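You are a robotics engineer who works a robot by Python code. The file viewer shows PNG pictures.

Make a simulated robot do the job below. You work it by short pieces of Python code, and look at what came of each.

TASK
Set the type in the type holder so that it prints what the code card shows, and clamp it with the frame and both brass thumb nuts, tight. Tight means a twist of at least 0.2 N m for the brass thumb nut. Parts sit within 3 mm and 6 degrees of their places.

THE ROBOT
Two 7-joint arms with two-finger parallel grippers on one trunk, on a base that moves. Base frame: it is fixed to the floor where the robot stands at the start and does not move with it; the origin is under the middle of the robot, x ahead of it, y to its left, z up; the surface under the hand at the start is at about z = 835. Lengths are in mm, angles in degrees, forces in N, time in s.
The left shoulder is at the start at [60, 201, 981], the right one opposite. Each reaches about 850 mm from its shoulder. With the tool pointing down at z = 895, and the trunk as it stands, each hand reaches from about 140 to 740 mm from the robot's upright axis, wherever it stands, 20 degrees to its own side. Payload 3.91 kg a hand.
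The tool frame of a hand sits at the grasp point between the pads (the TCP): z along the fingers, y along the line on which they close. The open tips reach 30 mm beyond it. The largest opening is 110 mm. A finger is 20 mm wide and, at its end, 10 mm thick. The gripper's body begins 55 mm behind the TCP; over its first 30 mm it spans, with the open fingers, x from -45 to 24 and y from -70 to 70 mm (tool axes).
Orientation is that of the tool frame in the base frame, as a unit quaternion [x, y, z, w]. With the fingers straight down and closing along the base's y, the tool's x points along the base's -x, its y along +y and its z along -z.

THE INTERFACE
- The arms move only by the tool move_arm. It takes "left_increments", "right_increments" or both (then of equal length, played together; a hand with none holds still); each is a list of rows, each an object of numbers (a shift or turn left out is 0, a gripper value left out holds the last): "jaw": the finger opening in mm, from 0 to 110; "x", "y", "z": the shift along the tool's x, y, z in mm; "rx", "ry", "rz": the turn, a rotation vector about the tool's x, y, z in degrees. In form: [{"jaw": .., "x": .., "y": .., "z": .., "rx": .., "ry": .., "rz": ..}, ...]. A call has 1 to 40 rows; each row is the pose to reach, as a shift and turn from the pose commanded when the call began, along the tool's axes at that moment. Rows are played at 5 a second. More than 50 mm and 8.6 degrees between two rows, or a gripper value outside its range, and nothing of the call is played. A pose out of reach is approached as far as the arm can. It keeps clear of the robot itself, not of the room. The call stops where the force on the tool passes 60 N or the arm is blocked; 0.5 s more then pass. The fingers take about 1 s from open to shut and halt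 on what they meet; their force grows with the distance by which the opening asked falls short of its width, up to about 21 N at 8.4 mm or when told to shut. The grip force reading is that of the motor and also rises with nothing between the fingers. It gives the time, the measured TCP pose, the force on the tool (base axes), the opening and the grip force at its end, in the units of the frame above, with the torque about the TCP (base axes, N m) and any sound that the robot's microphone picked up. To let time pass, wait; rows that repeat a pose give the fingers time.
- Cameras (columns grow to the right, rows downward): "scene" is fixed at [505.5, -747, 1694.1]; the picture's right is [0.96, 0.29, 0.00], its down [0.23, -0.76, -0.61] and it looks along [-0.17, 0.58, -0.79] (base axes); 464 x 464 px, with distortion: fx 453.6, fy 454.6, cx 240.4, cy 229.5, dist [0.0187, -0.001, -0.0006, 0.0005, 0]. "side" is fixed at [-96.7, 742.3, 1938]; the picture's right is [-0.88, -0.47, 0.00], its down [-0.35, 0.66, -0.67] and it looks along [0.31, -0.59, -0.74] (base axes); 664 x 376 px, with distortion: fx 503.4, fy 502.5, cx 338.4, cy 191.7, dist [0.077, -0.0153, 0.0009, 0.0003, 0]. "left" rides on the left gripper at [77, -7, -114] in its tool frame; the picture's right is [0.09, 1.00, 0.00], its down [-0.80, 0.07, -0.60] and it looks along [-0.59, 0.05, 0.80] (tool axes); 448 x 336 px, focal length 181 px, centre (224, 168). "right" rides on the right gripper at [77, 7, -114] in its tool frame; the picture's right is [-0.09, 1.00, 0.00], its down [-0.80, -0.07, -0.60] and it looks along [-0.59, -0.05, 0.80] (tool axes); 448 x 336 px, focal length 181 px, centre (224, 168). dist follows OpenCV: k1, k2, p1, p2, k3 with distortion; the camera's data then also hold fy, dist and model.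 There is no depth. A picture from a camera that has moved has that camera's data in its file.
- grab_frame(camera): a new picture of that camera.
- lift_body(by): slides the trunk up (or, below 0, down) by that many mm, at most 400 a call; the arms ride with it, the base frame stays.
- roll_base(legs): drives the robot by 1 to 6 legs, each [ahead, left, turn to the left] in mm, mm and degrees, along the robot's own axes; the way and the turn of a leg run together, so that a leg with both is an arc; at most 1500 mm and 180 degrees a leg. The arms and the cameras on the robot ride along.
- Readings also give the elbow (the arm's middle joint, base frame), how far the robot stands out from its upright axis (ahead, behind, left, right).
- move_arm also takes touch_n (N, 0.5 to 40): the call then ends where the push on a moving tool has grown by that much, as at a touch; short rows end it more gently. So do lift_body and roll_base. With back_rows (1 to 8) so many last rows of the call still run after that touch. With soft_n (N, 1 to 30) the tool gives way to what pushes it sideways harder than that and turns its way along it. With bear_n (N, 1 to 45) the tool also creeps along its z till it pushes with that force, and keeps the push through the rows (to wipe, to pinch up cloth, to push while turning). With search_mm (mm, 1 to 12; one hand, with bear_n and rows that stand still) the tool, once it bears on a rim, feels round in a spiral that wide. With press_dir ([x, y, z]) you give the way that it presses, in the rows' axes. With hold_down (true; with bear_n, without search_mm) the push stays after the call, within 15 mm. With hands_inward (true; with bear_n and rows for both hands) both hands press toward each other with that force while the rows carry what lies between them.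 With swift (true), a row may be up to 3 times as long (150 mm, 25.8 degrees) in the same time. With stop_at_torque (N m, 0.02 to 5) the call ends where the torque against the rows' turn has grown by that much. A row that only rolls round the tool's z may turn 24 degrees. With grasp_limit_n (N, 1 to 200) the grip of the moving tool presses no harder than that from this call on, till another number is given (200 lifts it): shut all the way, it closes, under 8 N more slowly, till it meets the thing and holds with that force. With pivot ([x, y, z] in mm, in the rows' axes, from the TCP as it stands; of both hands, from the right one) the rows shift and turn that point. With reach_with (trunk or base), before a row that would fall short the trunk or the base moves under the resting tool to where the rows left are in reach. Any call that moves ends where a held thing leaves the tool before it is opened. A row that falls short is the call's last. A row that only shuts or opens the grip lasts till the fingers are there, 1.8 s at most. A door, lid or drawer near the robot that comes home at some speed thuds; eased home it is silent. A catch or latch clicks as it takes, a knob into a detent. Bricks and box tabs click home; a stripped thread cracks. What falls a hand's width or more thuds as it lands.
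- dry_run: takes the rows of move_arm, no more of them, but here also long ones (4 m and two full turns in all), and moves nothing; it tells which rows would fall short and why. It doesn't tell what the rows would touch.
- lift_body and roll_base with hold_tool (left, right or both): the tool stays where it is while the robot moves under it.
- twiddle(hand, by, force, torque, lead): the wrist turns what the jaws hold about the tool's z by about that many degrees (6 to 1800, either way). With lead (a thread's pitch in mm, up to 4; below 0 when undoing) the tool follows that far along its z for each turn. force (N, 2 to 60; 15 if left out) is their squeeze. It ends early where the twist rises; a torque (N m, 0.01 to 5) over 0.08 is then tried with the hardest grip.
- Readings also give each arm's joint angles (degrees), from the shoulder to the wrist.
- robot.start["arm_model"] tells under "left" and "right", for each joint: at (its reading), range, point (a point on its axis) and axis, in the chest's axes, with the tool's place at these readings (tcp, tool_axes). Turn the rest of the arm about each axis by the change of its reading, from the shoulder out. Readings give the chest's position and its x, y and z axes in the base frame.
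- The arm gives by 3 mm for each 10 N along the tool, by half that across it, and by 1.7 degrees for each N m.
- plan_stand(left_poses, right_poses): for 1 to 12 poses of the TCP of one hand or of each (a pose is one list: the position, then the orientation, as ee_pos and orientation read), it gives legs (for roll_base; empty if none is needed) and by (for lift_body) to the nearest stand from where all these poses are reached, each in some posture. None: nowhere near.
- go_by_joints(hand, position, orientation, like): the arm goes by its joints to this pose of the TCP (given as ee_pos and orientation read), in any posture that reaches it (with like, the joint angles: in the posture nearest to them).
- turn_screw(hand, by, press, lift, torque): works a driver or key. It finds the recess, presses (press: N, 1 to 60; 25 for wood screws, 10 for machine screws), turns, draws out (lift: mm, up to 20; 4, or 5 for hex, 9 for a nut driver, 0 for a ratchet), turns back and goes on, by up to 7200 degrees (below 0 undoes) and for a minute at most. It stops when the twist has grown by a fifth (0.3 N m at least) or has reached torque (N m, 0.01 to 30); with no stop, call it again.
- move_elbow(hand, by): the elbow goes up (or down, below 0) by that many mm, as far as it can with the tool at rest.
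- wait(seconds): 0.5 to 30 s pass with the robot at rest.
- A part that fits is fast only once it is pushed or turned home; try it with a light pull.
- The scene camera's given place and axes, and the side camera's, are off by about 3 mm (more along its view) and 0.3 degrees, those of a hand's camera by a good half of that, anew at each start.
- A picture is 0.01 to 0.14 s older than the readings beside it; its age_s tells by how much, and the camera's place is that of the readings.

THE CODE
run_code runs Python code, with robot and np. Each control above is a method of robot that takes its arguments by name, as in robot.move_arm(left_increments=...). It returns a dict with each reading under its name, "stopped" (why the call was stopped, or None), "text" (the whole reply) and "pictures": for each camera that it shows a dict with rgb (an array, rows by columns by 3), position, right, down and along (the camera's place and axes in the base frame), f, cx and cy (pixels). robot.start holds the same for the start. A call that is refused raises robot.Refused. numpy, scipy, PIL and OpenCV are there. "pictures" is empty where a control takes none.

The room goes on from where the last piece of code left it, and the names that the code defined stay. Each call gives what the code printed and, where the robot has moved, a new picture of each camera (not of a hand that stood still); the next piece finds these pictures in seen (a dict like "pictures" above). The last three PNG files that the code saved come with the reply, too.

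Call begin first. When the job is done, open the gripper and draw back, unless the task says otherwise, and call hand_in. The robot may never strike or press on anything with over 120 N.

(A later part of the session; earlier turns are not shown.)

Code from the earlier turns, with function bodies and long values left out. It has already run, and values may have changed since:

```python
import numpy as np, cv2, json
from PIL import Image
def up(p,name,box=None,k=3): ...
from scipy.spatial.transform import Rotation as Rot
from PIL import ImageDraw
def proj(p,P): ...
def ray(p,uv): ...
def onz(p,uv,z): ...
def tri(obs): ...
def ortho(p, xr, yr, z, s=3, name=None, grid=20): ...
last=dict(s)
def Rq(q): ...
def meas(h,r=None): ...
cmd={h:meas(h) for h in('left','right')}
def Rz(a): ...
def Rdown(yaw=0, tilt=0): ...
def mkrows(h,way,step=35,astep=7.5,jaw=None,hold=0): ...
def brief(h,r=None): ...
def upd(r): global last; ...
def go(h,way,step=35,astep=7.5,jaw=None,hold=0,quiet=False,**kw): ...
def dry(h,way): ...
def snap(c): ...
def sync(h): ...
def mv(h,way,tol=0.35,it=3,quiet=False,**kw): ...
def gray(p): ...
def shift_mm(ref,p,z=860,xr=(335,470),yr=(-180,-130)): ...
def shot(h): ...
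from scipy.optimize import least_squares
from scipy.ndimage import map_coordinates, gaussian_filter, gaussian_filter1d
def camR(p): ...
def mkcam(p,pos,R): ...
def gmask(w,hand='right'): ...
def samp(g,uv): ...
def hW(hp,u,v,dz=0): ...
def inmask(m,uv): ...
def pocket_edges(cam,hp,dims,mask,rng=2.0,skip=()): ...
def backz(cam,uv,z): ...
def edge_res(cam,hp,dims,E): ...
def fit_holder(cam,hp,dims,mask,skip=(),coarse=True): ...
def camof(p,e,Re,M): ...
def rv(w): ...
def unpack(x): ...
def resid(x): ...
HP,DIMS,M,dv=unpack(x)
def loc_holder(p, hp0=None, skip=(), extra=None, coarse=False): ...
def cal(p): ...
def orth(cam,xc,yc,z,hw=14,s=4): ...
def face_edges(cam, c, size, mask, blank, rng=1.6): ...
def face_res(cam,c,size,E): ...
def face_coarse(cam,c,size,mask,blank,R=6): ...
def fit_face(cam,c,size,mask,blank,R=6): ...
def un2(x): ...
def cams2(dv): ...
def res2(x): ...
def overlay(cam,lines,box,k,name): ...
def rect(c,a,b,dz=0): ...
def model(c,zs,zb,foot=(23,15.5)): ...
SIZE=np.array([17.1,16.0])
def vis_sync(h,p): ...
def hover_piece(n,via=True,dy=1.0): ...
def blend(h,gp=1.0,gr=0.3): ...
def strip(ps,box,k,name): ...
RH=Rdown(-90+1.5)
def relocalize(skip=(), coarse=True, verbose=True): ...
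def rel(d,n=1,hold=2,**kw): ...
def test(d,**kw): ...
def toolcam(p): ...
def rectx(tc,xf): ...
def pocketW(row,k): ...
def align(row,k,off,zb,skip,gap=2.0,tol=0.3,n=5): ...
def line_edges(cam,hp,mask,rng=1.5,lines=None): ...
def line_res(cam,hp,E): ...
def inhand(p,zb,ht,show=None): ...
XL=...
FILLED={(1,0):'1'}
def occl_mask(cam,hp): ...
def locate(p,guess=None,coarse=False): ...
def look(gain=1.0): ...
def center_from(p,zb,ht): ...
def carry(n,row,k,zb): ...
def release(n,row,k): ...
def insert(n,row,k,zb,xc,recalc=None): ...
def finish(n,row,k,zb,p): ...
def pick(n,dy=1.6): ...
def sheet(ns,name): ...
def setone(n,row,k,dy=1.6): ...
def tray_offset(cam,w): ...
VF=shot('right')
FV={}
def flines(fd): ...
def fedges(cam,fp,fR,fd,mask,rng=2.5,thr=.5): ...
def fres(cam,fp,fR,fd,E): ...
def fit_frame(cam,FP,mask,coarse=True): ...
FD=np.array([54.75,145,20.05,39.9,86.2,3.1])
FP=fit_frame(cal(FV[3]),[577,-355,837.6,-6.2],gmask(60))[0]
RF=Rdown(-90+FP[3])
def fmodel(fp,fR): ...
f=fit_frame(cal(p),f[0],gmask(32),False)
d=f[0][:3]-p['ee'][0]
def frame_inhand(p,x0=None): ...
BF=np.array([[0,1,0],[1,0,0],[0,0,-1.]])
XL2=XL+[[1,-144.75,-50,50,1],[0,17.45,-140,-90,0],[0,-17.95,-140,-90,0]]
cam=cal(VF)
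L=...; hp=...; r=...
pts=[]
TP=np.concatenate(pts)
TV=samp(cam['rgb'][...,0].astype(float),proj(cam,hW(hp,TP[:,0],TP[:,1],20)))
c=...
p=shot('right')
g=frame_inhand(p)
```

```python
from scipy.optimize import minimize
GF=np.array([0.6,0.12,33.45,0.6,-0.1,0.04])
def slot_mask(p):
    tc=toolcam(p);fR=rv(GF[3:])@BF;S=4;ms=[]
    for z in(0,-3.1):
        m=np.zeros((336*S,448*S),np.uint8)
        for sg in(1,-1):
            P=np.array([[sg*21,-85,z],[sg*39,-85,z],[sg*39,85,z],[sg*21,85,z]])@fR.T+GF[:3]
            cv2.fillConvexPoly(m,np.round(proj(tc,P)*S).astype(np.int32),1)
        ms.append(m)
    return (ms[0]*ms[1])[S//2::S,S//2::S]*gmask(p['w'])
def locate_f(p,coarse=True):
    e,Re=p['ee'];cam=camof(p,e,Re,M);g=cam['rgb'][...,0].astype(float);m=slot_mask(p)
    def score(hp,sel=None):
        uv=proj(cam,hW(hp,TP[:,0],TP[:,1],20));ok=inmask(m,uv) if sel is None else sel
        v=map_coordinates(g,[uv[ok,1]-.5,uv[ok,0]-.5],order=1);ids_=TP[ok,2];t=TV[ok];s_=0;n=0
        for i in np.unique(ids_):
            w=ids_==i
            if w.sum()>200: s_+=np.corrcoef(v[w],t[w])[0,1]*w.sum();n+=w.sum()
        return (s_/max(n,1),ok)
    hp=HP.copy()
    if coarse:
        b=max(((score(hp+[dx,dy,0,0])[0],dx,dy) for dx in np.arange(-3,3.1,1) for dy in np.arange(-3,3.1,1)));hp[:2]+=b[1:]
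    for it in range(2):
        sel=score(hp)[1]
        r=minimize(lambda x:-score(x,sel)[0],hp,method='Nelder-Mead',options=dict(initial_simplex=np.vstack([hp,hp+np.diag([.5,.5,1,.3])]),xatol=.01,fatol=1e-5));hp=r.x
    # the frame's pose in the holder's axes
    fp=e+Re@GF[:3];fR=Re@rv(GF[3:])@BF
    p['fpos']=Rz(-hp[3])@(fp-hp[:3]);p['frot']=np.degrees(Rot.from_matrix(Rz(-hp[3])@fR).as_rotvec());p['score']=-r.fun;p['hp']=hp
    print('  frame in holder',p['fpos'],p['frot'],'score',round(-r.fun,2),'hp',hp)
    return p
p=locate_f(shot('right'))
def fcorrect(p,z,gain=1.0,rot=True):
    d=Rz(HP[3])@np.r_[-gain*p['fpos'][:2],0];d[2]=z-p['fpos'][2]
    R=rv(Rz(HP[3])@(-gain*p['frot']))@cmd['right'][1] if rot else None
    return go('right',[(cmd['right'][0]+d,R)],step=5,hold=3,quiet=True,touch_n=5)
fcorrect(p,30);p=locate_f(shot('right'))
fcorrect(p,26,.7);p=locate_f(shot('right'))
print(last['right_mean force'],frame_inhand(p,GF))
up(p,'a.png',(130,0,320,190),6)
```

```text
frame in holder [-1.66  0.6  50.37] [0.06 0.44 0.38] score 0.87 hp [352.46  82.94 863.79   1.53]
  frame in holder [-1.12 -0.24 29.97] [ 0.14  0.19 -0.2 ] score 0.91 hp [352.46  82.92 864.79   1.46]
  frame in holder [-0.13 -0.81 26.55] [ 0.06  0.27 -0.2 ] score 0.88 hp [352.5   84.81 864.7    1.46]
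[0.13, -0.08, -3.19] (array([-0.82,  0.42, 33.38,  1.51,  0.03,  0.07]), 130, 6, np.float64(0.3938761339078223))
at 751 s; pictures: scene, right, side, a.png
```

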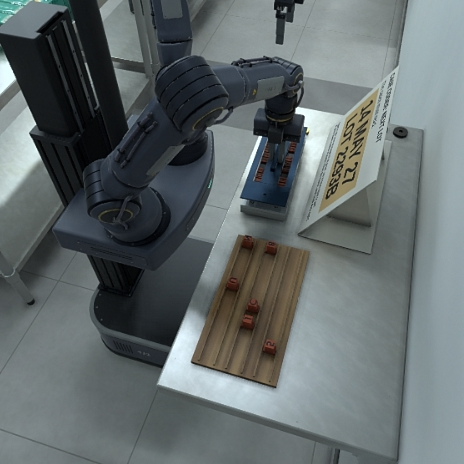

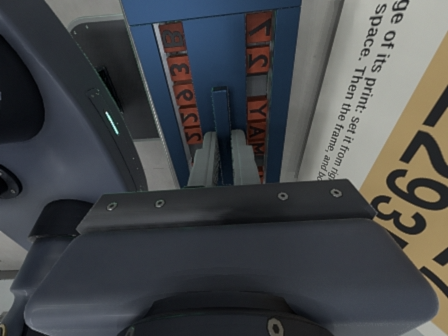

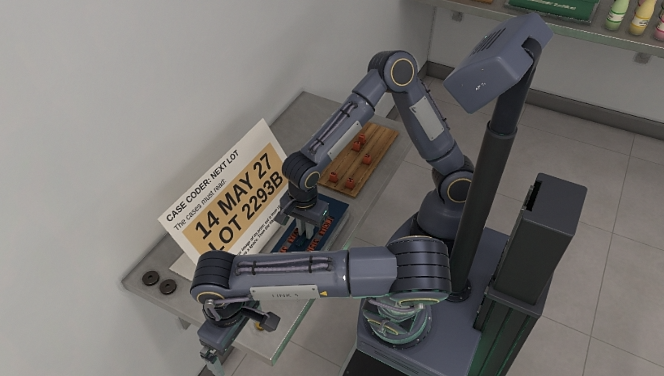

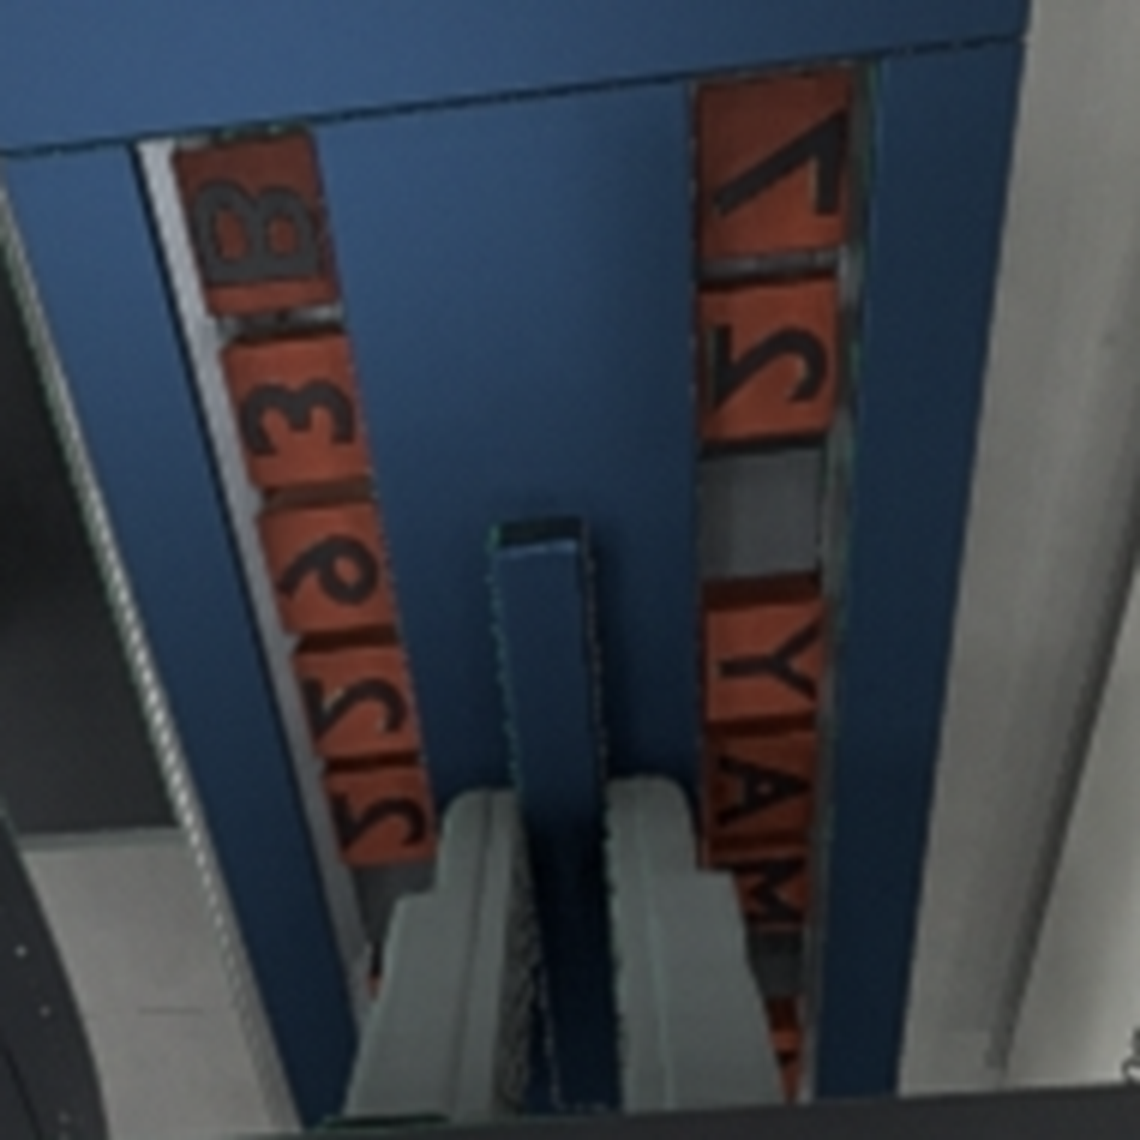

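```python
def fstep(p,dz,gain=.5,rot=False):
    d=Rz(HP[3])@np.r_[-gain*p['fpos'][:2],0];d[2]=dz
    R=rv([0,0,-gain*p['frot'][2]])@cmd['right'][1] if rot else None
    r=go('right',[(cmd['right'][0]+d,R)],step=5,hold=3,quiet=True);F=np.array(r['right_mean force'])
    print(F,r['right_wrist_torque'],end='');return F,locate_f(shot('right'),False)
F,p=fstep(p,-1.5,.8,True)
for i in range(9):
    F,p=fstep(p,-1.3,.3)
    if F[2]>-1.6 or np.linalg.norm(F[:2])>2.5: break
up(p,'a.png',(130,0,320,190),6)
```

```text
[ 0.49  0.2  -3.33] [-0.02, 0.0, 0.0]  frame in holder [ 0.48  0.41 25.05] [-0.35  0.2   0.12] score 0.88 hp [352.57  83.45 863.4    1.46]
[ 0.12 -0.08 -3.16] [0.0, -0.01, 0.02]  frame in holder [-0.2   0.5  24.35] [-0.35  0.2   0.12] score 0.91 hp [352.36  83.57 864.1    1.46]
[-0.1  -0.08 -3.18] [0.01, 0.02, -0.01]  frame in holder [ 0.05  0.13 22.95] [-0.35  0.2   0.14] score 0.94 hp [352.29  82.63 864.1    1.44]
[ 0.14  0.29 -2.67] [0.01, 0.01, -0.03]  frame in holder [ 0.26 -0.25 21.42] [-0.35  0.2   0.11] score 0.95 hp [352.57  82.81 864.83   1.47]
[ 0.21  0.79 -1.87] [0.12, 0.02, -0.03]  frame in holder [-0.36 -0.37 20.25] [-0.11  0.11  0.08] score 0.95 hp [353.14  82.48 864.81   1.41]
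[-0.05  0.09 -2.71] [-0.01, 0.0, 0.01]  frame in holder [-0.38  0.17 18.72] [-0.35  0.2   0.12] score 0.95 hp [352.72  83.5  864.43   1.46]
[ 0.05 -0.45 -2.94] [-0.02, 0.0, 0.03]  frame in holder [-0.13 -0.18 18.19] [-0.35  0.2   0.11] score 0.95 hp [352.67  83.45 864.46   1.47]
[-0.34 -0.05 -3.01] [0.01, -0.01, -0.02]  frame in holder [ 0.14  0.16 16.43] [-0.35  0.2   0.12] score 0.96 hp [352.1   83.2  864.52   1.46]
[ 0.3   0.03 -2.48] [0.0, -0.03, -0.02]  frame in holder [ 0.34  0.48 15.31] [-0.35  0.2   0.14] score 0.96 hp [352.52  82.48 864.74   1.6 ]
[-0.21 -0.17 -2.69] [0.0, 0.04, 0.0]  frame in holder [ 0.63  0.08 13.86] [-0.43  0.28  0.12] score 0.96 hp [353.07  83.32 863.69   1.46]
at 760 s; pictures: scene, right, side, a.png
```

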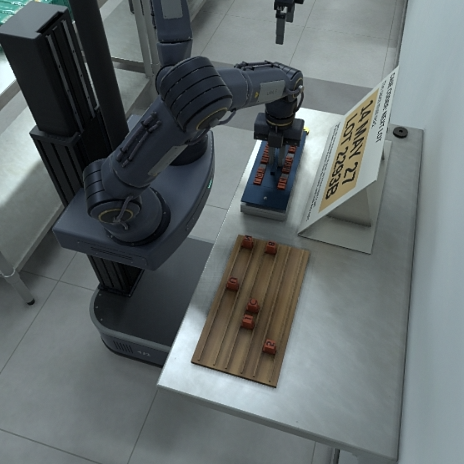

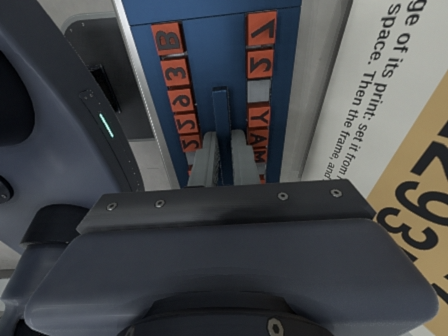

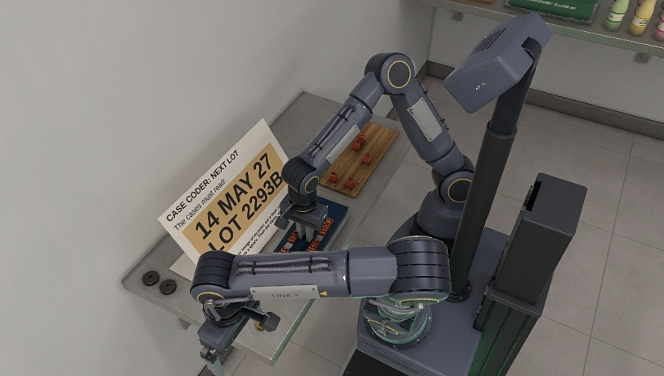

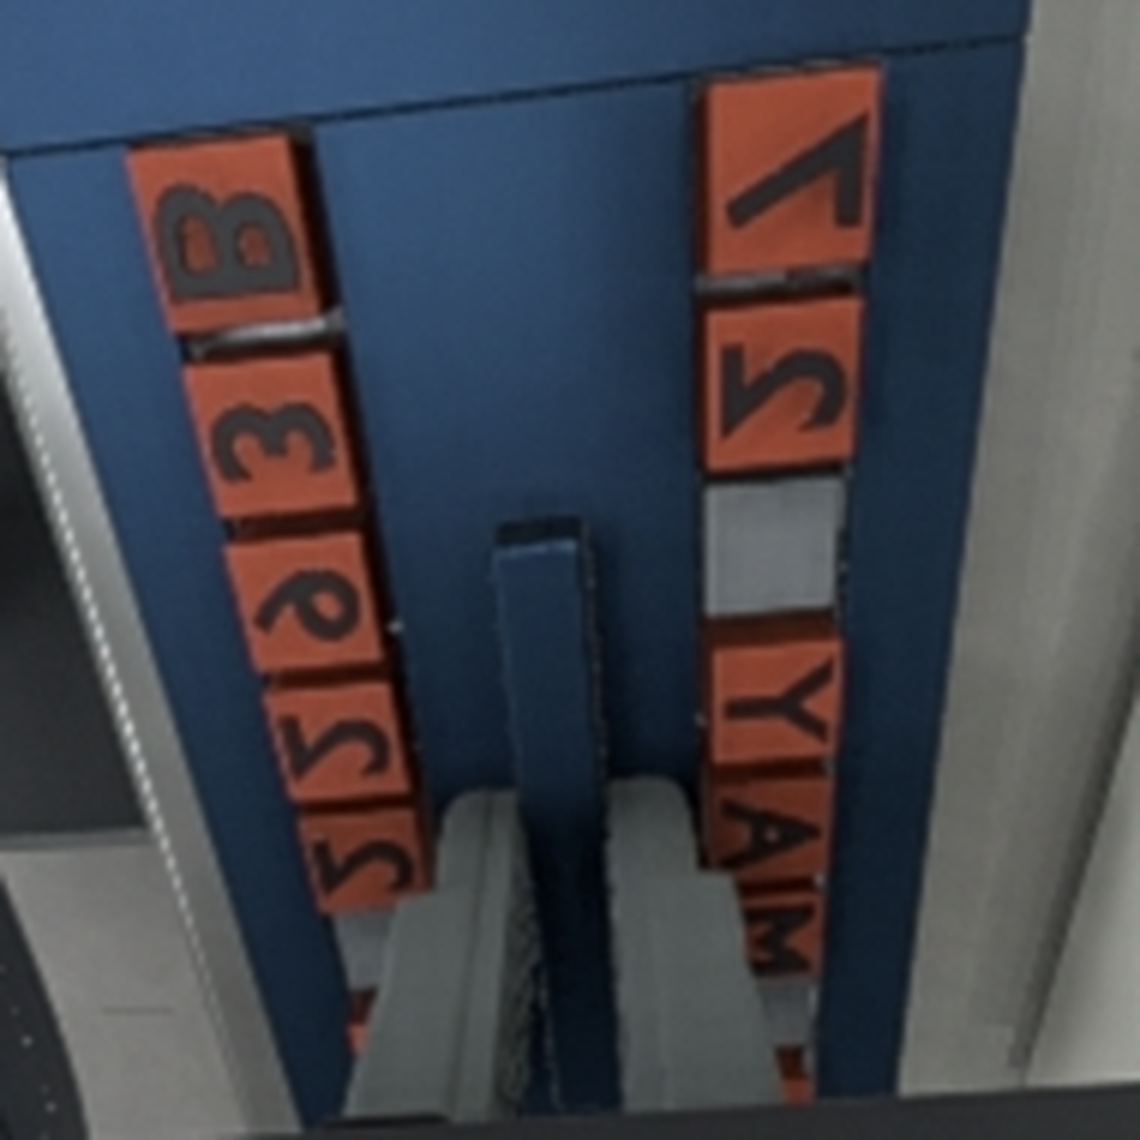

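```python
def slot_mask(p): return gmask(p['w'])
for i in range(11):
    F,p=fstep(p,-1.8 if p['fpos'][2]>7 else -1.0,.3)
    if F[2]>1.5 or np.linalg.norm(F[:2])>3: break
up(p,'a.png',(130,0,320,190),6)
```

```text
[-0.38  0.31 -2.91] [0.03, 0.0, 0.0]  frame in holder [ 0.81 -0.18 12.12] [-0.27  0.28  0.1 ] score 0.96 hp [352.98  83.47 864.73   1.48]
[-0.07  2.38 -2.64] [0.06, -0.02, -0.01]  frame in holder [ 0.01 -0.2  10.75] [-0.27  0.28  0.1 ] score 0.96 hp [351.67  83.01 864.     1.48]
[-0.05  1.55 -2.22] [0.12, 0.0, -0.01]  frame in holder [ 0.29 -0.22  9.3 ] [-0.27  0.12  0.17] score 0.96 hp [351.89  83.23 863.85   1.57]
[-0.14  0.08 -3.01] [0.03, 0.0, 0.01]  frame in holder [ 0.51 -0.19  7.06] [-0.43  0.12  0.17] score 0.96 hp [353.07  83.7  863.89   1.57]
[-0.02  0.35 -2.88] [-0.02, 0.01, 0.0]  frame in holder [-0.58  0.1   5.38] [-0.43  0.28  0.12] score 0.95 hp [352.68  82.43 864.17   1.46]
[ 0.37  0.55 -2.67] [0.03, -0.01, 0.0]  frame in holder [-0.4   0.45  4.44] [-0.27  0.28  0.14] score 0.95 hp [352.61  83.17 864.11   1.44]
[ 0.11  0.49 -1.41] [0.2, 0.09, 0.03]  frame in holder [-0.3   0.48  3.43] [-0.02  0.36  0.13] score 0.95 hp [352.36  83.48 864.62   1.61]
[-0.48 -0.03  2.13] [0.21, 0.05, 0.0]  frame in holder [-0.28  0.47  3.42] [-0.02  0.36  0.13] score 0.95 hp [352.34  83.49 864.63   1.61]
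at 767 s; pictures: scene, right, side, a.png
```

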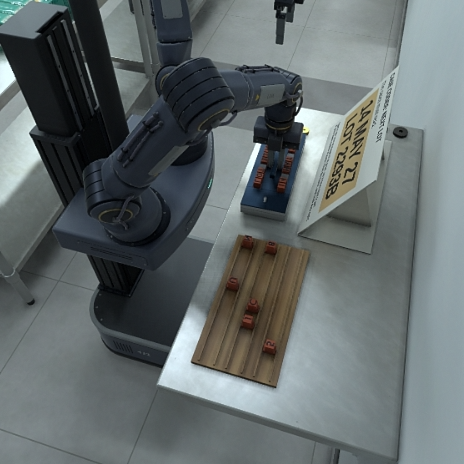

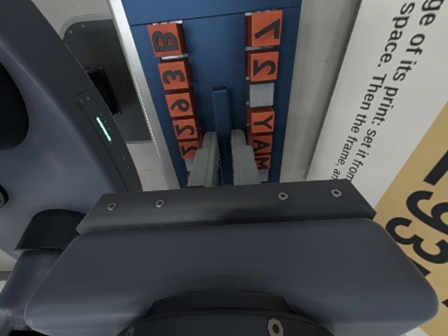

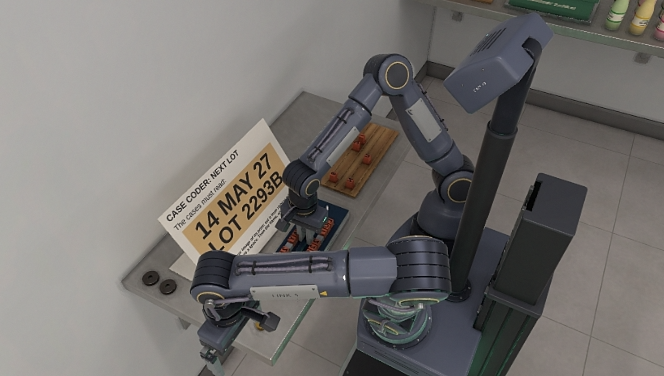

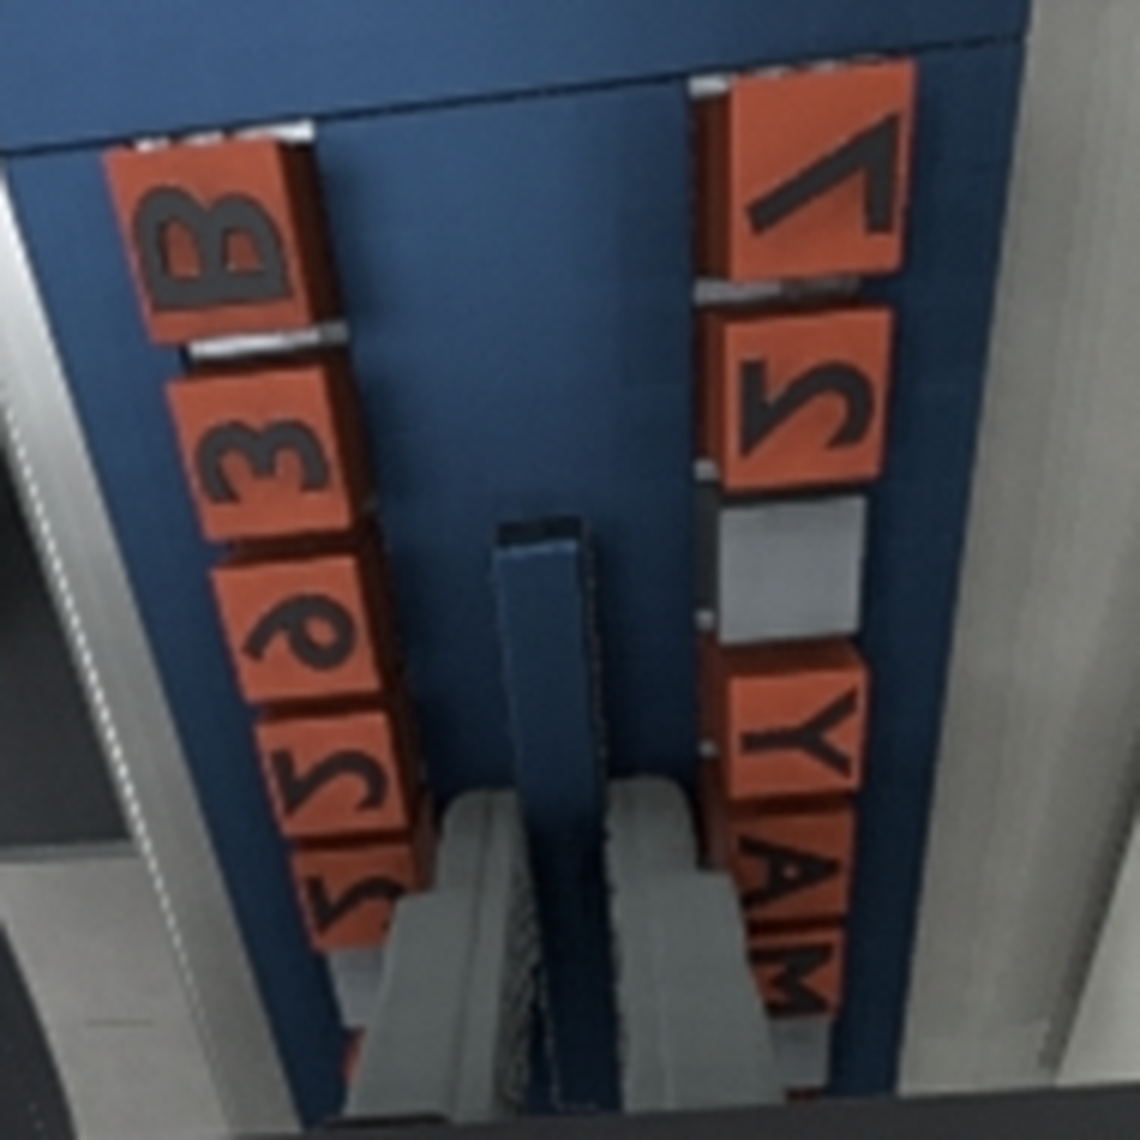

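```python
rel([0,0,0.7],hold=1)
go('right',[(cmd['right'][0],None)],jaw=17.5,hold=4)
c=cmd['right'][0]
go('right',[([c[0],c[1],925],None)],step=4,hold=0,touch_n=4)
go('right',[([c[0],c[1],950],None)],hold=1);blend('right',.7,.4)
go('right',[([360,150,950],Rdown(-30))],jaw=60,hold=2);blend('right',.7,.4)
for yaw in(-30,0,30):
    print(yaw,dry('right',[([388,265,950],Rdown(yaw)),([388,265,868],None),([335,300,950],None),([335,300,868],None)]))
p=shot('right');up(p,'a.png',(0,0,448,220),3)
```

```text
right t 769.5 pos [352.3  82.7 899.9] err [-0.5  0.   1.1] [-0.02  0.57 -0.03] F [0.0, 0.6, -0.2] T [-0.01, 0.04, 0.04] w 17.7 g 0.1 stop None
right t 771.3 pos [354.2  82.6 925.3] err [ 1.4 -0.1  0.3] [ 0.06  0.17 -0.03] F [0.3, 0.2, 0.2] T [-0.02, 0.01, 0.02] w 17.7 g 0.2 stop None
right t 772.0 pos [353.   81.9 949.6] err [ 0.2 -0.8 -0.4] [ 0.06  0.17 -0.03] F [1.4, 0.7, -0.3] T [0.0, -0.01, -0.03] w 17.7 g 0.1 stop None
right t 774.3 pos [360.  149.  951.7] err [ 0.  -1.   1.7] [ 0.09  0.33 -0.02] F [0.5, -0.2, 0.2] T [0.01, -0.02, 0.0] w 60.1 g 0.1 stop None
-30 every row is in reach
0 every row is in reach
30 every row is in reach
at 774 s; pictures: scene, right, side, a.png
```

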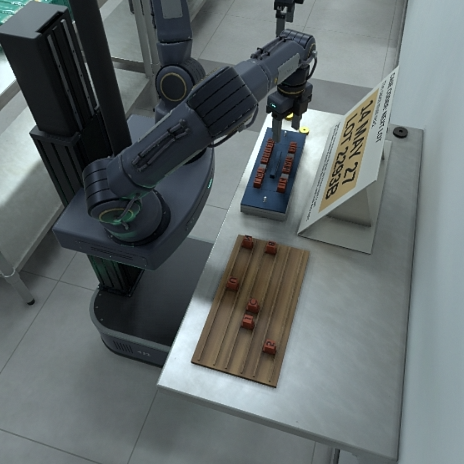

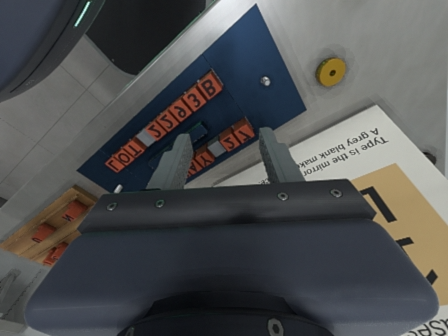

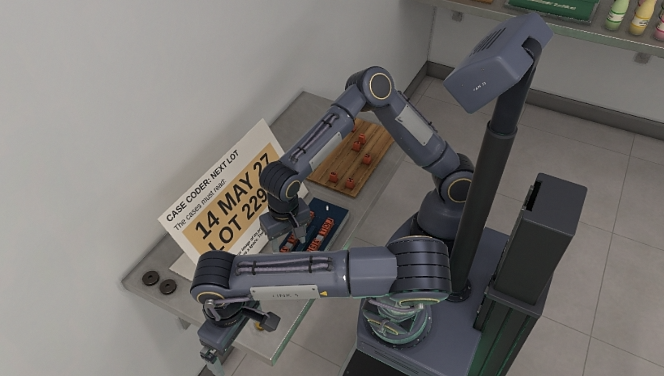

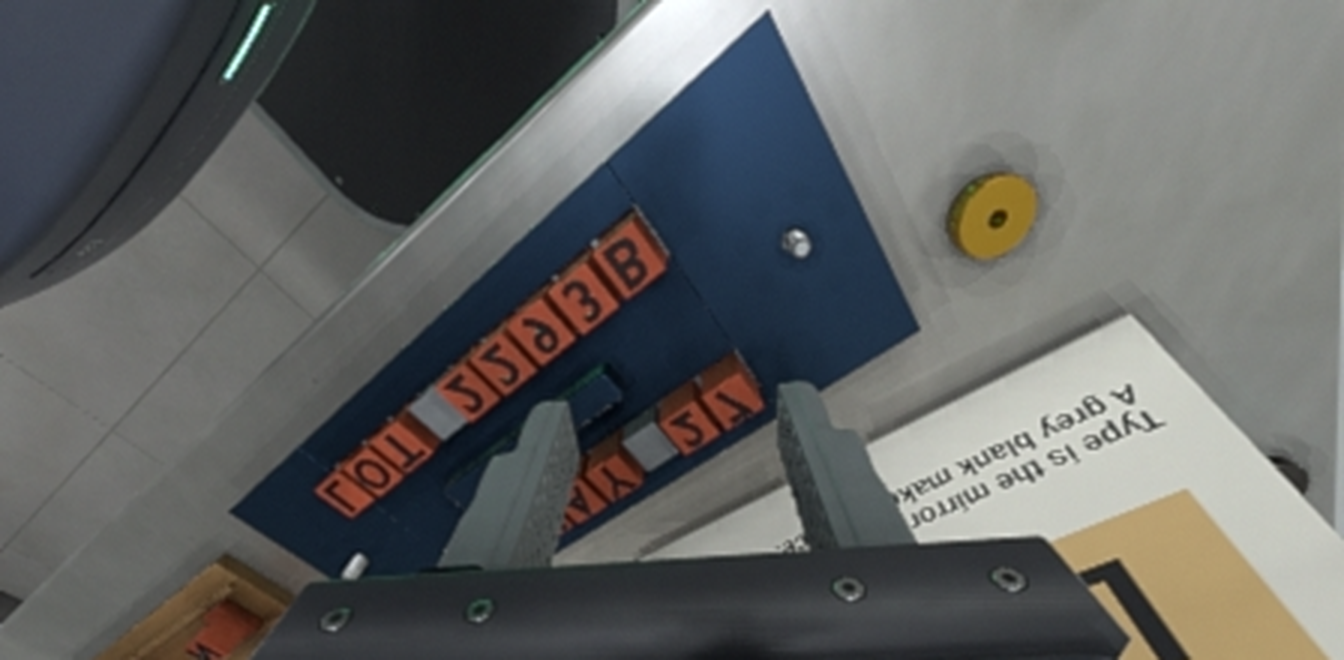

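```python
print(dry('left',[([220,560,1060],Rdown(0))]))
go('left',[([220,560,1060],Rdown(0))])
NV={}
for k,(x,y,z,yaw) in enumerate([(385,235,915,0),(385,280,915,0),(365,285,915,45),(360,300,915,90),(360,245,915,90)]):
    go('right',[([x,y,z],Rdown(yaw))],hold=2);blend('right',.5,.3);NV[k]=shot('right')
print(last['right_joint angles'])
W=Image.new('RGB',(1200,1200))
for j,k in enumerate((0,1,3,4)): W.paste(ortho(cal(NV[k]),(300,420),(195,315),846,5,None,10),(600*(j%2),600*(j//2)))
W.save('a.png')
```

```text
every row is in reach
left t 775.5 pos [ 217.4  562.7 1061.9] err [-2.6  2.7  1.9] [-0.23  0.23  0.  ] F [0.2, -0.3, -0.4] T [0.0, -0.03, -0.02] w 110.0 g 0.0 stop None
right t 777.1 pos [384.8 235.8 915.2] err [-0.2  0.8  0.2] [ 0.   -0.11  0.11] F [1.6, -0.1, 0.0] T [-0.01, 0.02, 0.0] w 60.1 g 0.0 stop None
right t 778.0 pos [384.  280.  913.9] err [-1.   0.  -1.1] [-0.23  0.11  0.  ] F [0.6, 0.5, -0.2] T [-0.05, -0.01, 0.01] w 60.1 g 0.0 stop None
right t 780.0 pos [365.4 285.5 915.1] err [0.4 0.5 0.1] [-0.04  0.11  0.03] F [0.4, 0.0, -0.1] T [-0.01, -0.01, -0.01] w 60.1 g 0.0 stop None
right t 781.7 pos [359.1 300.  915.4] err [-0.9  0.   0.4] [-0.24 -0.24 -0.16] F [-0.8, -0.2, -0.4] T [0.03, 0.0, 0.0] w 60.1 g 0.0 stop None
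right t 782.8 pos [360.8 247.1 915.9] err [0.8 2.1 0.9] [ 0.    0.32 -0.16] F [-0.3, -0.7, 0.8] T [0.02, -0.01, -0.02] w 60.1 g 0.2 stop None
[-34.0, 73.1, 52.2, 62.6, -57.1, 87.1, -5.8]
at 783 s; pictures: scene, right, left, side, a.png
```

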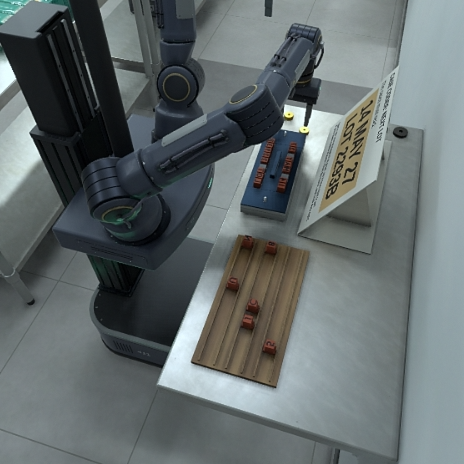

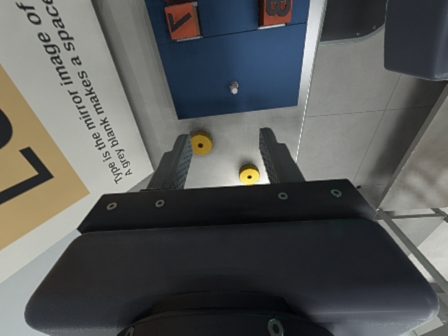

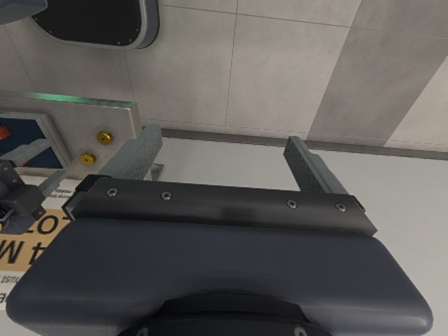

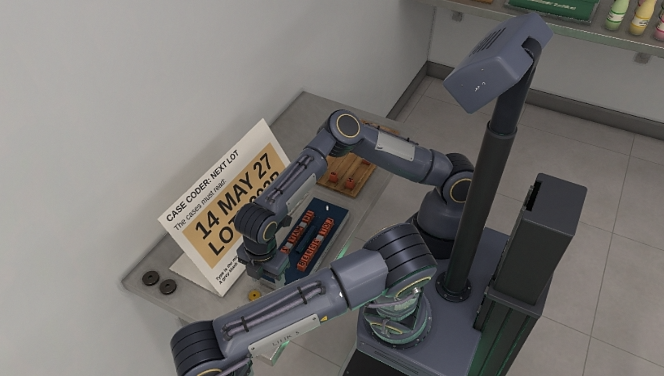

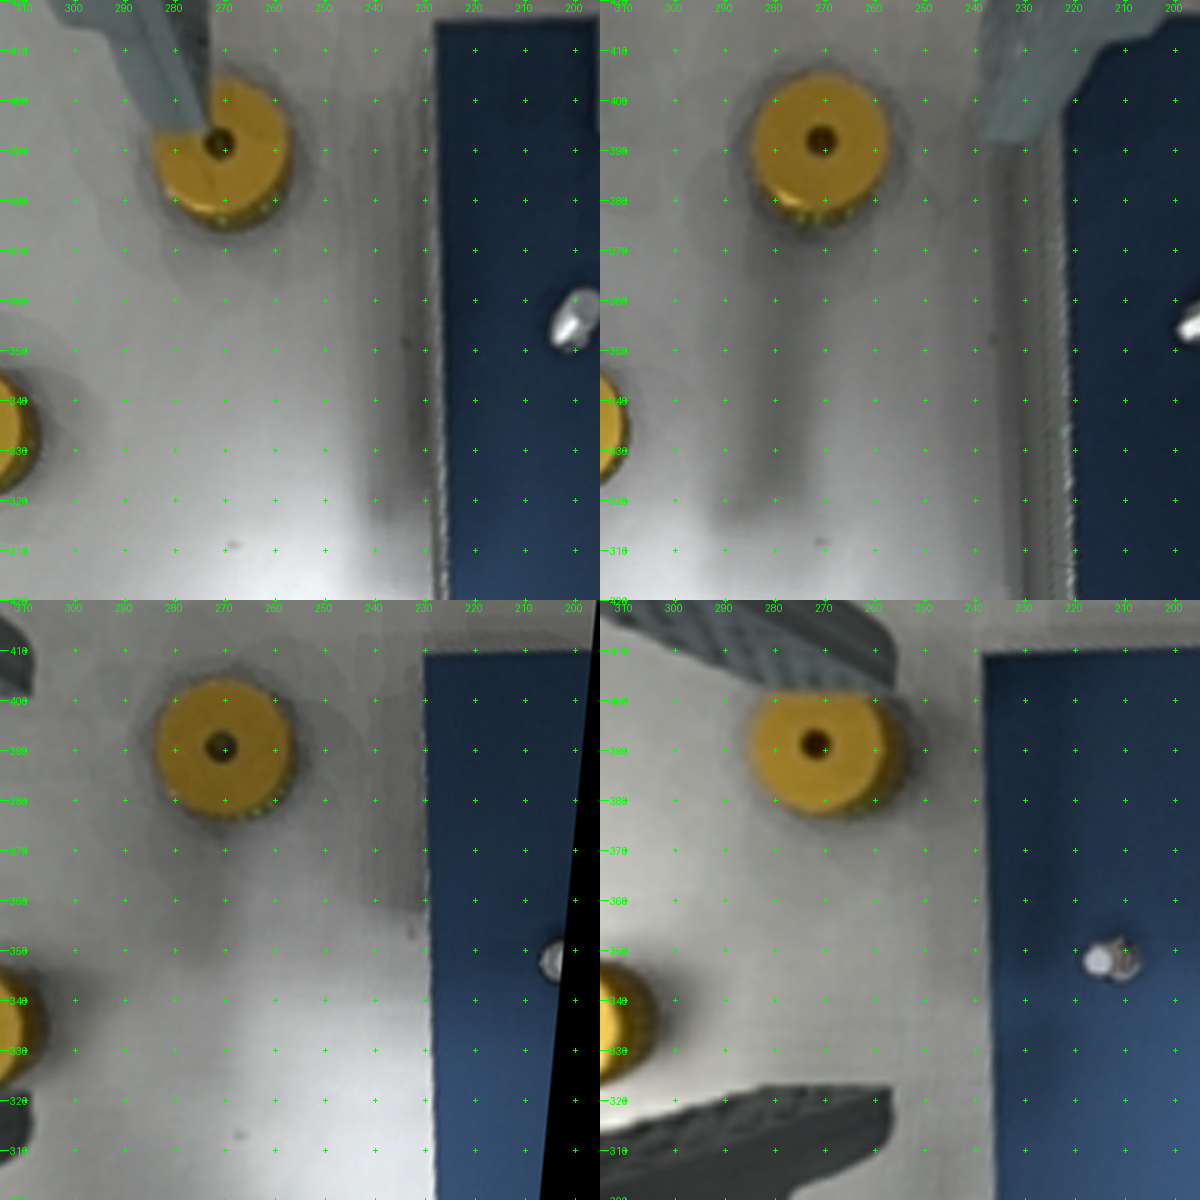

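```python
def hole(cam,c,R=5,mask=None):
    # centre of the dark bore on the plane z=c[2]
    s=5;im,uv=orth(cam,c[0],c[1],c[2],R+7,s);g=im[...,0].astype(np.float32)
    yy,xx=np.mgrid[-25:26,-25:26]/s;rr=np.hypot(xx,yy);K=np.where(rr<2.6,-1.,0);K/=-K.sum();K2=((rr>3.6)&(rr<5)).astype(float);K+=K2/K2.sum()
    f=cv2.filter2D(g,-1,K.astype(np.float32));n=g.shape[0];h=n//2;w=np.zeros_like(f);w[h-R*s:h+R*s+1,h-R*s:h+R*s+1]=1
    i,j=np.unravel_index(np.argmax(f*w),f.shape)
    sub=g[i-22:i+23,j-22:j+23];r2=rr[3:-3,3:-3];bg=np.median(sub[(r2>3.6)&(r2<4.4)]);fg=np.median(sub[r2<2])
    W=np.clip((bg-sub)/(bg-fg)*2-.5,0,1)*(r2<4.2);di=(W*yy[3:-3,3:-3]).sum()/W.sum();dj=(W*xx[3:-3,3:-3]).sum()/W.sum()
    return np.array([c[0]-(i-h)/s-di,c[1]-(j-h)/s-dj,c[2]]),float(f[i,j])
NUT={}
for n,c,ks_ in(('A',[391,271,846.5],(1,2,3,4)),('B',[334.5,323,846.5],(0,1,2,3,4))):
    obs=[]
    for k in ks_:
        cam=cal(NV[k])
        if not inmask(gmask(60),proj(cam,np.array([c])))[0]: continue
        q,sc=hole(cam,c);print(n,k,q,sc);obs.append((cam,proj(cam,q)))
    NUT[n],e=tri(obs);print(NUT[n],e)
W=Image.new('RGB',(1200,800))
for j,k in enumerate((0,1,2,3,4)): W.paste(ortho(cal(NV[k]),(330,370),(186,226),880,10,None,5),(400*(j%3),400*(j//3)))
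W.save('a.png')
```

```text
A 1 [391.67 270.83 846.5 ] 72.54820251464844
A 2 [391.81 271.21 846.5 ] 80.14324188232422
A 3 [390.47 270.63 846.5 ] 66.30899810791016
A 4 [391.1  271.63 846.5 ] 92.06804656982422
[390.68 270.7  848.18] [array([-0.3, -0.2]), array([ 0. , -0.3]), array([-0.5,  0.6]), array([ 0.1, -0. ])]
B 0 [334.53 324.   846.5 ] 103.63304901123047
B 1 [335.26 323.98 846.5 ] 89.50470733642578
B 3 [334.03 323.82 846.5 ] 108.06759643554688
B 4 [334.62 324.83 846.5 ] 158.60601806640625
[334.57 323.41 847.98] [array([0. , 0.3]), array([-0.3, -0.6]), array([-0.3,  0.3]), array([ 0.2, -0.1])]
at 783 s; pictures: a.png
```

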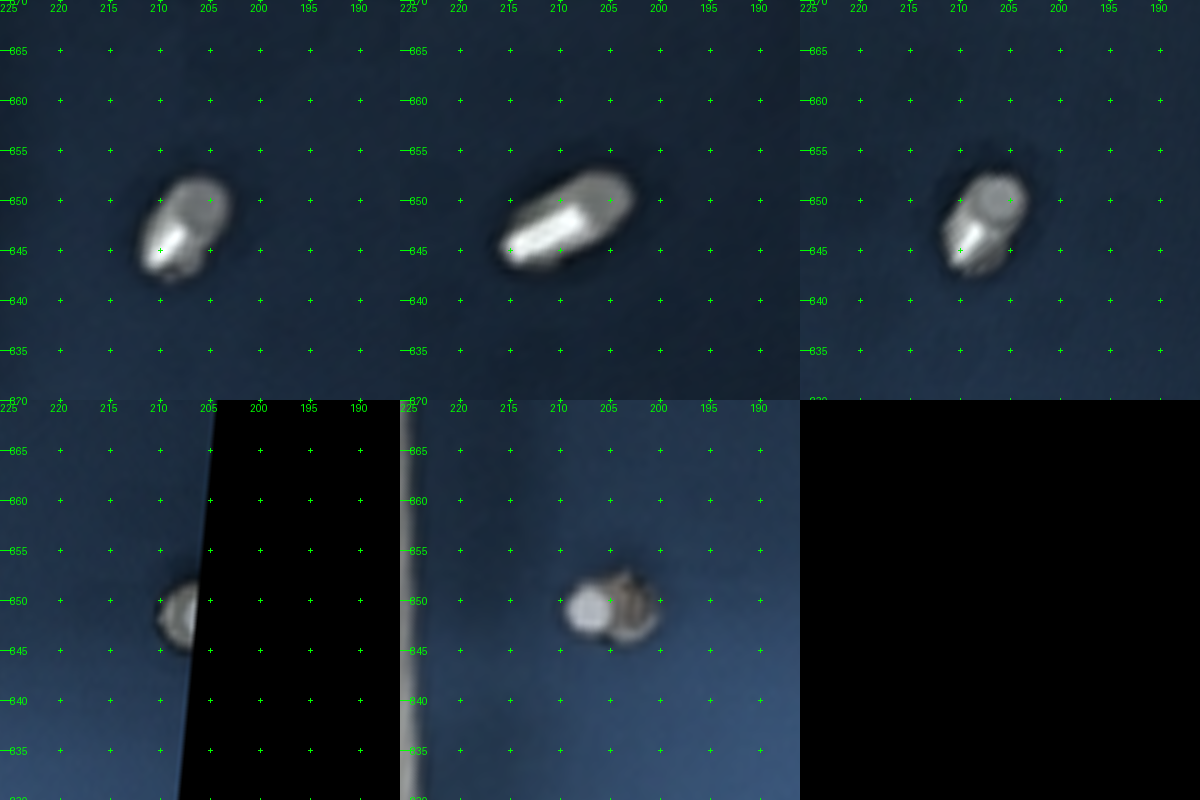

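```python
def locate_t(p,extra=None,verbose=True):
    e,Re=p['ee'];cam=camof(p,e,Re,M);g=cam['rgb'][...,0].astype(float);m=gmask(p['w'])
    if extra is not None: m=m*extra
    def score(hp,sel=None):
        W=hW(hp,TP[:,0],TP[:,1],20);uv=proj(cam,W)
        ok=inmask(m,uv)&((W-cam['position'])@cam['along']>40) if sel is None else sel
        v=map_coordinates(g,[uv[ok,1]-.5,uv[ok,0]-.5],order=1);ids_=TP[ok,2];t=TV[ok];s_=0;n=0
        for i in np.unique(ids_):
            w=ids_==i
            if w.sum()>200: s_+=np.corrcoef(v[w],t[w])[0,1]*w.sum();n+=w.sum()
        return (s_/max(n,1),ok)
    hp=HP.copy()
    b=max(((score(hp+[dx,dy,0,0])[0],dx,dy) for dx in np.arange(-3,3.1,1) for dy in np.arange(-3,3.1,1)));hp[:2]+=b[1:]
    for it in range(2):
        sel=score(hp)[1]
        r=minimize(lambda x:-score(x,sel)[0]+0.02*(x[3]-1.48)**2,hp,method='Nelder-Mead',options=dict(initial_simplex=np.vstack([hp,hp+np.diag([.5,.5,1,.3])]),xatol=.01,fatol=1e-5));hp=r.x
    p['hp']=hp;p['score']=-r.fun;p['true']=HP[:3]+Rz(HP[3]-hp[3])@(e-hp[:3])
    if verbose: print('  hp',hp,'score',round(-r.fun,2),int(sel.sum()),'true',p['true'])
    return p
def circ(c,r): a=np.linspace(0,2*np.pi,33);return np.array(c)+np.stack([r*np.cos(a),r*np.sin(a),0*a],-1)
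W=Image.new('RGB',(1200,400))
for j,k in enumerate((0,2,4)):
    p=locate_t(NV[k]);st=hW(p['hp'],0.,122.,16);im,uv=orth(cal(p),st[0],st[1],st[2],10,20);I=Image.fromarray(im);D=ImageDraw.Draw(I);D.ellipse([140,140,260,260],outline=(0,255,0));W.paste(I,(400*j,0))
W.save('a.png')
RN=Rdown(90)
def hover_nut(n):
    c=NUT[n];pc=cmd['right'][0]
    go('right',[([pc[0],pc[1],max(pc[2],935)],None),([c[0],c[1],935],RN)],jaw=46,hold=2,quiet=True);blend('right',1,.4)
    go('right',[([c[0],c[1],888],RN)],step=12,hold=2,quiet=True,touch_n=5);blend('right',.6,.2)
    for it in range(4):
        p=shot('right');e=p['ee'][0].copy();e[2]=(e[2]+2*cmd['right'][0][2])/3;cam=camof(p,e,p['ee'][1],M)
        q,sc=hole(cam,c);d=q-e;print(' nut',q,round(sc),'d',d)
        if sc<30: raise RuntimeError('no nut')
        if np.linalg.norm(d[:2])<.8: break
        rel([d[0]*.8,d[1]*.8,0])
    return p,d
p,d=hover_nut('A');brief('right');up(p,'b.png',(150,50,300,190),7)
```

```text
hp [352.12  83.88 865.36   1.48] score 0.95 10294 true [385.66 235.76 914.28]
  hp [352.26  84.43 865.27   1.44] score 0.95 1922 true [365.95 284.91 914.26]
  hp [352.14  84.24 864.57   1.61] score 0.96 1504 true [361.99 246.67 915.76]
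 nut [391.73 271.86 848.18] 94 d [ -0.37  -1.04 -38.35]
 nut [391.41 270.82 848.18] 94 d [  0.31  -0.38 -38.35]
right t 787.1 pos [391.1 271.2 886. ] err [-0.1  0.  -0.8] [0.1  0.06 0.26] F [-0.1, 1.3, -0.6] T [-0.02, 0.01, -0.03] w 46.1 g 0.0 stop None
at 787 s; pictures: scene, right, side, a.png, b.png
```

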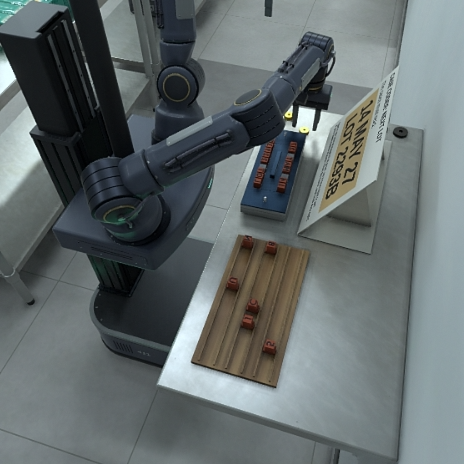

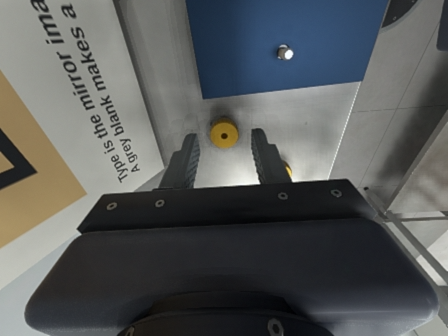

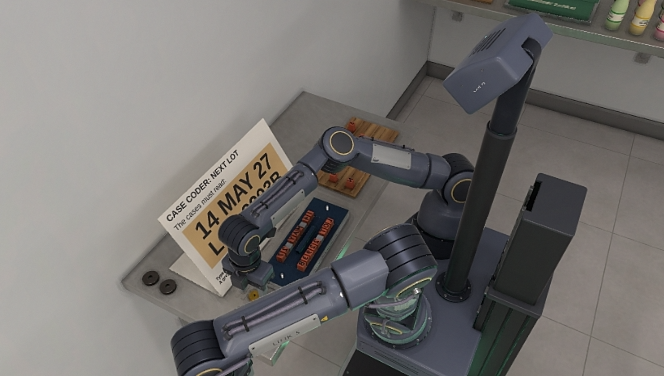

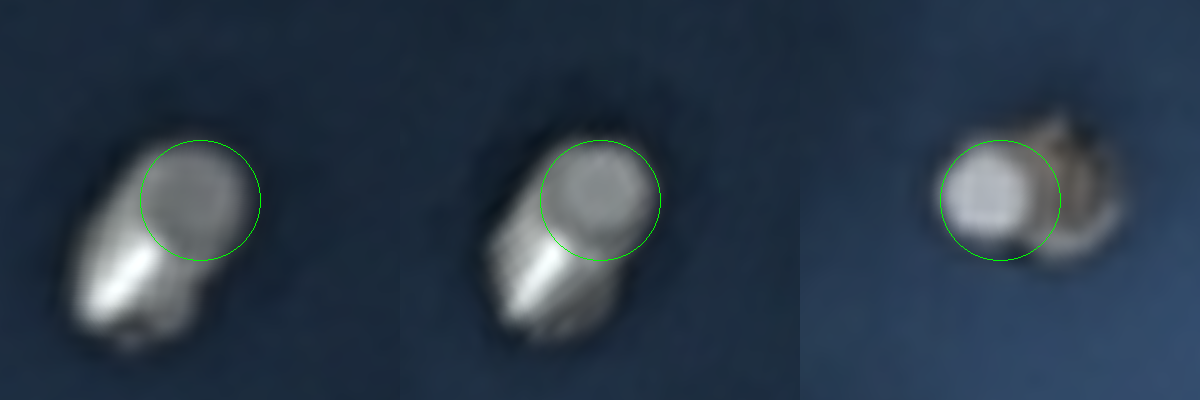

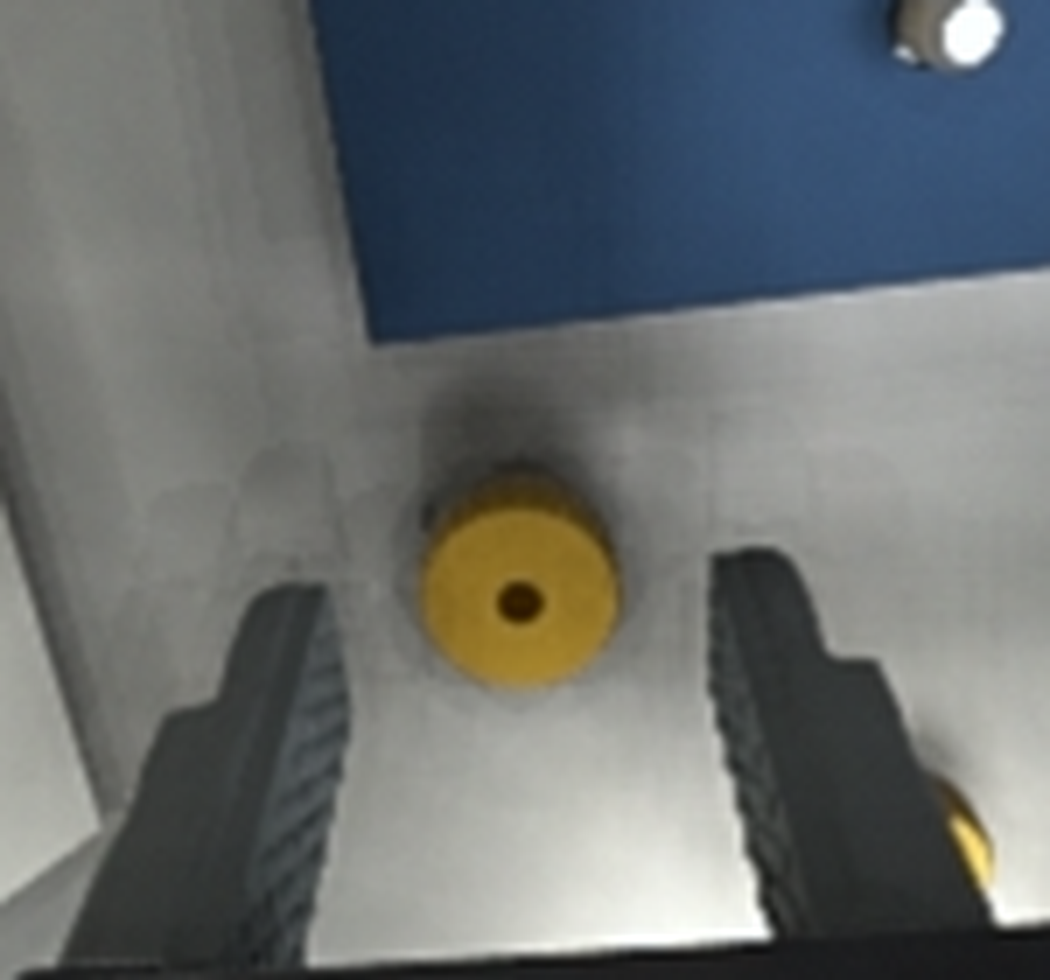

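```python
def nut_inhand(p,ztop):
    # bore centre in tool axes, for the top face at tool z = ztop
    cam=camof(p,np.zeros(3),RN,M);q,sc=hole(cam,[0,0,-ztop],4);return RN.T@q,sc
def grab_nut(n,d):
    c=cmd['right'][0];r=go('right',[([c[0]+.6*d[0],c[1]+.6*d[1],867.6],None)],step=4,hold=2,touch_n=4)
    assert not r['stopped']
    zs_=[r['right_ee_pos'][2]]
    for it in range(3):
        zt=(867.6+np.sum(zs_))/(1+len(zs_))-848.2
        p=shot('right');q,sc=nut_inhand(p,zt);print(' nut in tool',q,sc)
        if np.linalg.norm(q[:2])<.6: break
        r=rel(np.r_[(RN@q)[:2]*.9,0]);zs_.append(r['right_ee_pos'][2])
    go('right',[(cmd['right'][0],None)],jaw=0,hold=3,grasp_limit_n=15)
    pg=shot('right');print(nut_inhand(pg,zt))
    rel([0,0,10],n=3,hold=0);c=cmd['right'][0];go('right',[([c[0],c[1],935],None)],step=20,hold=2)
    pu=shot('right');print(nut_inhand(pu,zt))
    return zt,pg,pu
zt,pg,pu=grab_nut('A',d);print(zt)
strip([pg,pu],(185,105,265,185),8,'a.png')
```

```text
right t 788.7 pos [390.5 270.1 867.5] err [-0.9 -0.9 -0.1] [-0.06  0.06  0.26] F [0.4, 0.0, -0.2] T [-0.04, 0.02, -0.01] w 46.1 g 0.0 stop None
 nut in tool [-0.27 -0.05 19.35] 84.45561981201172
right t 790.5 pos [390.4 270.2 867.2] err [-1.  -0.8 -0.4] [-0.15 -0.18  0.26] F [-0.5, 0.0, 0.8] T [0.03, -0.04, 0.02] w 25.9 g 12.7 stop None
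(array([-0.23,  0.18, 19.35]), 69.90180969238281)
right t 792.5 pos [391.  269.7 935.1] err [-0.4 -1.3  0.1] [-0.15 -0.18  0.26] F [0.2, 0.5, -0.3] T [0.0, 0.0, 0.0] w 25.9 g 12.0 stop None
(array([-0.46,  0.13, 19.35]), 91.07752990722656)
19.34999999999991
at 793 s; pictures: scene, right, side, a.png
```

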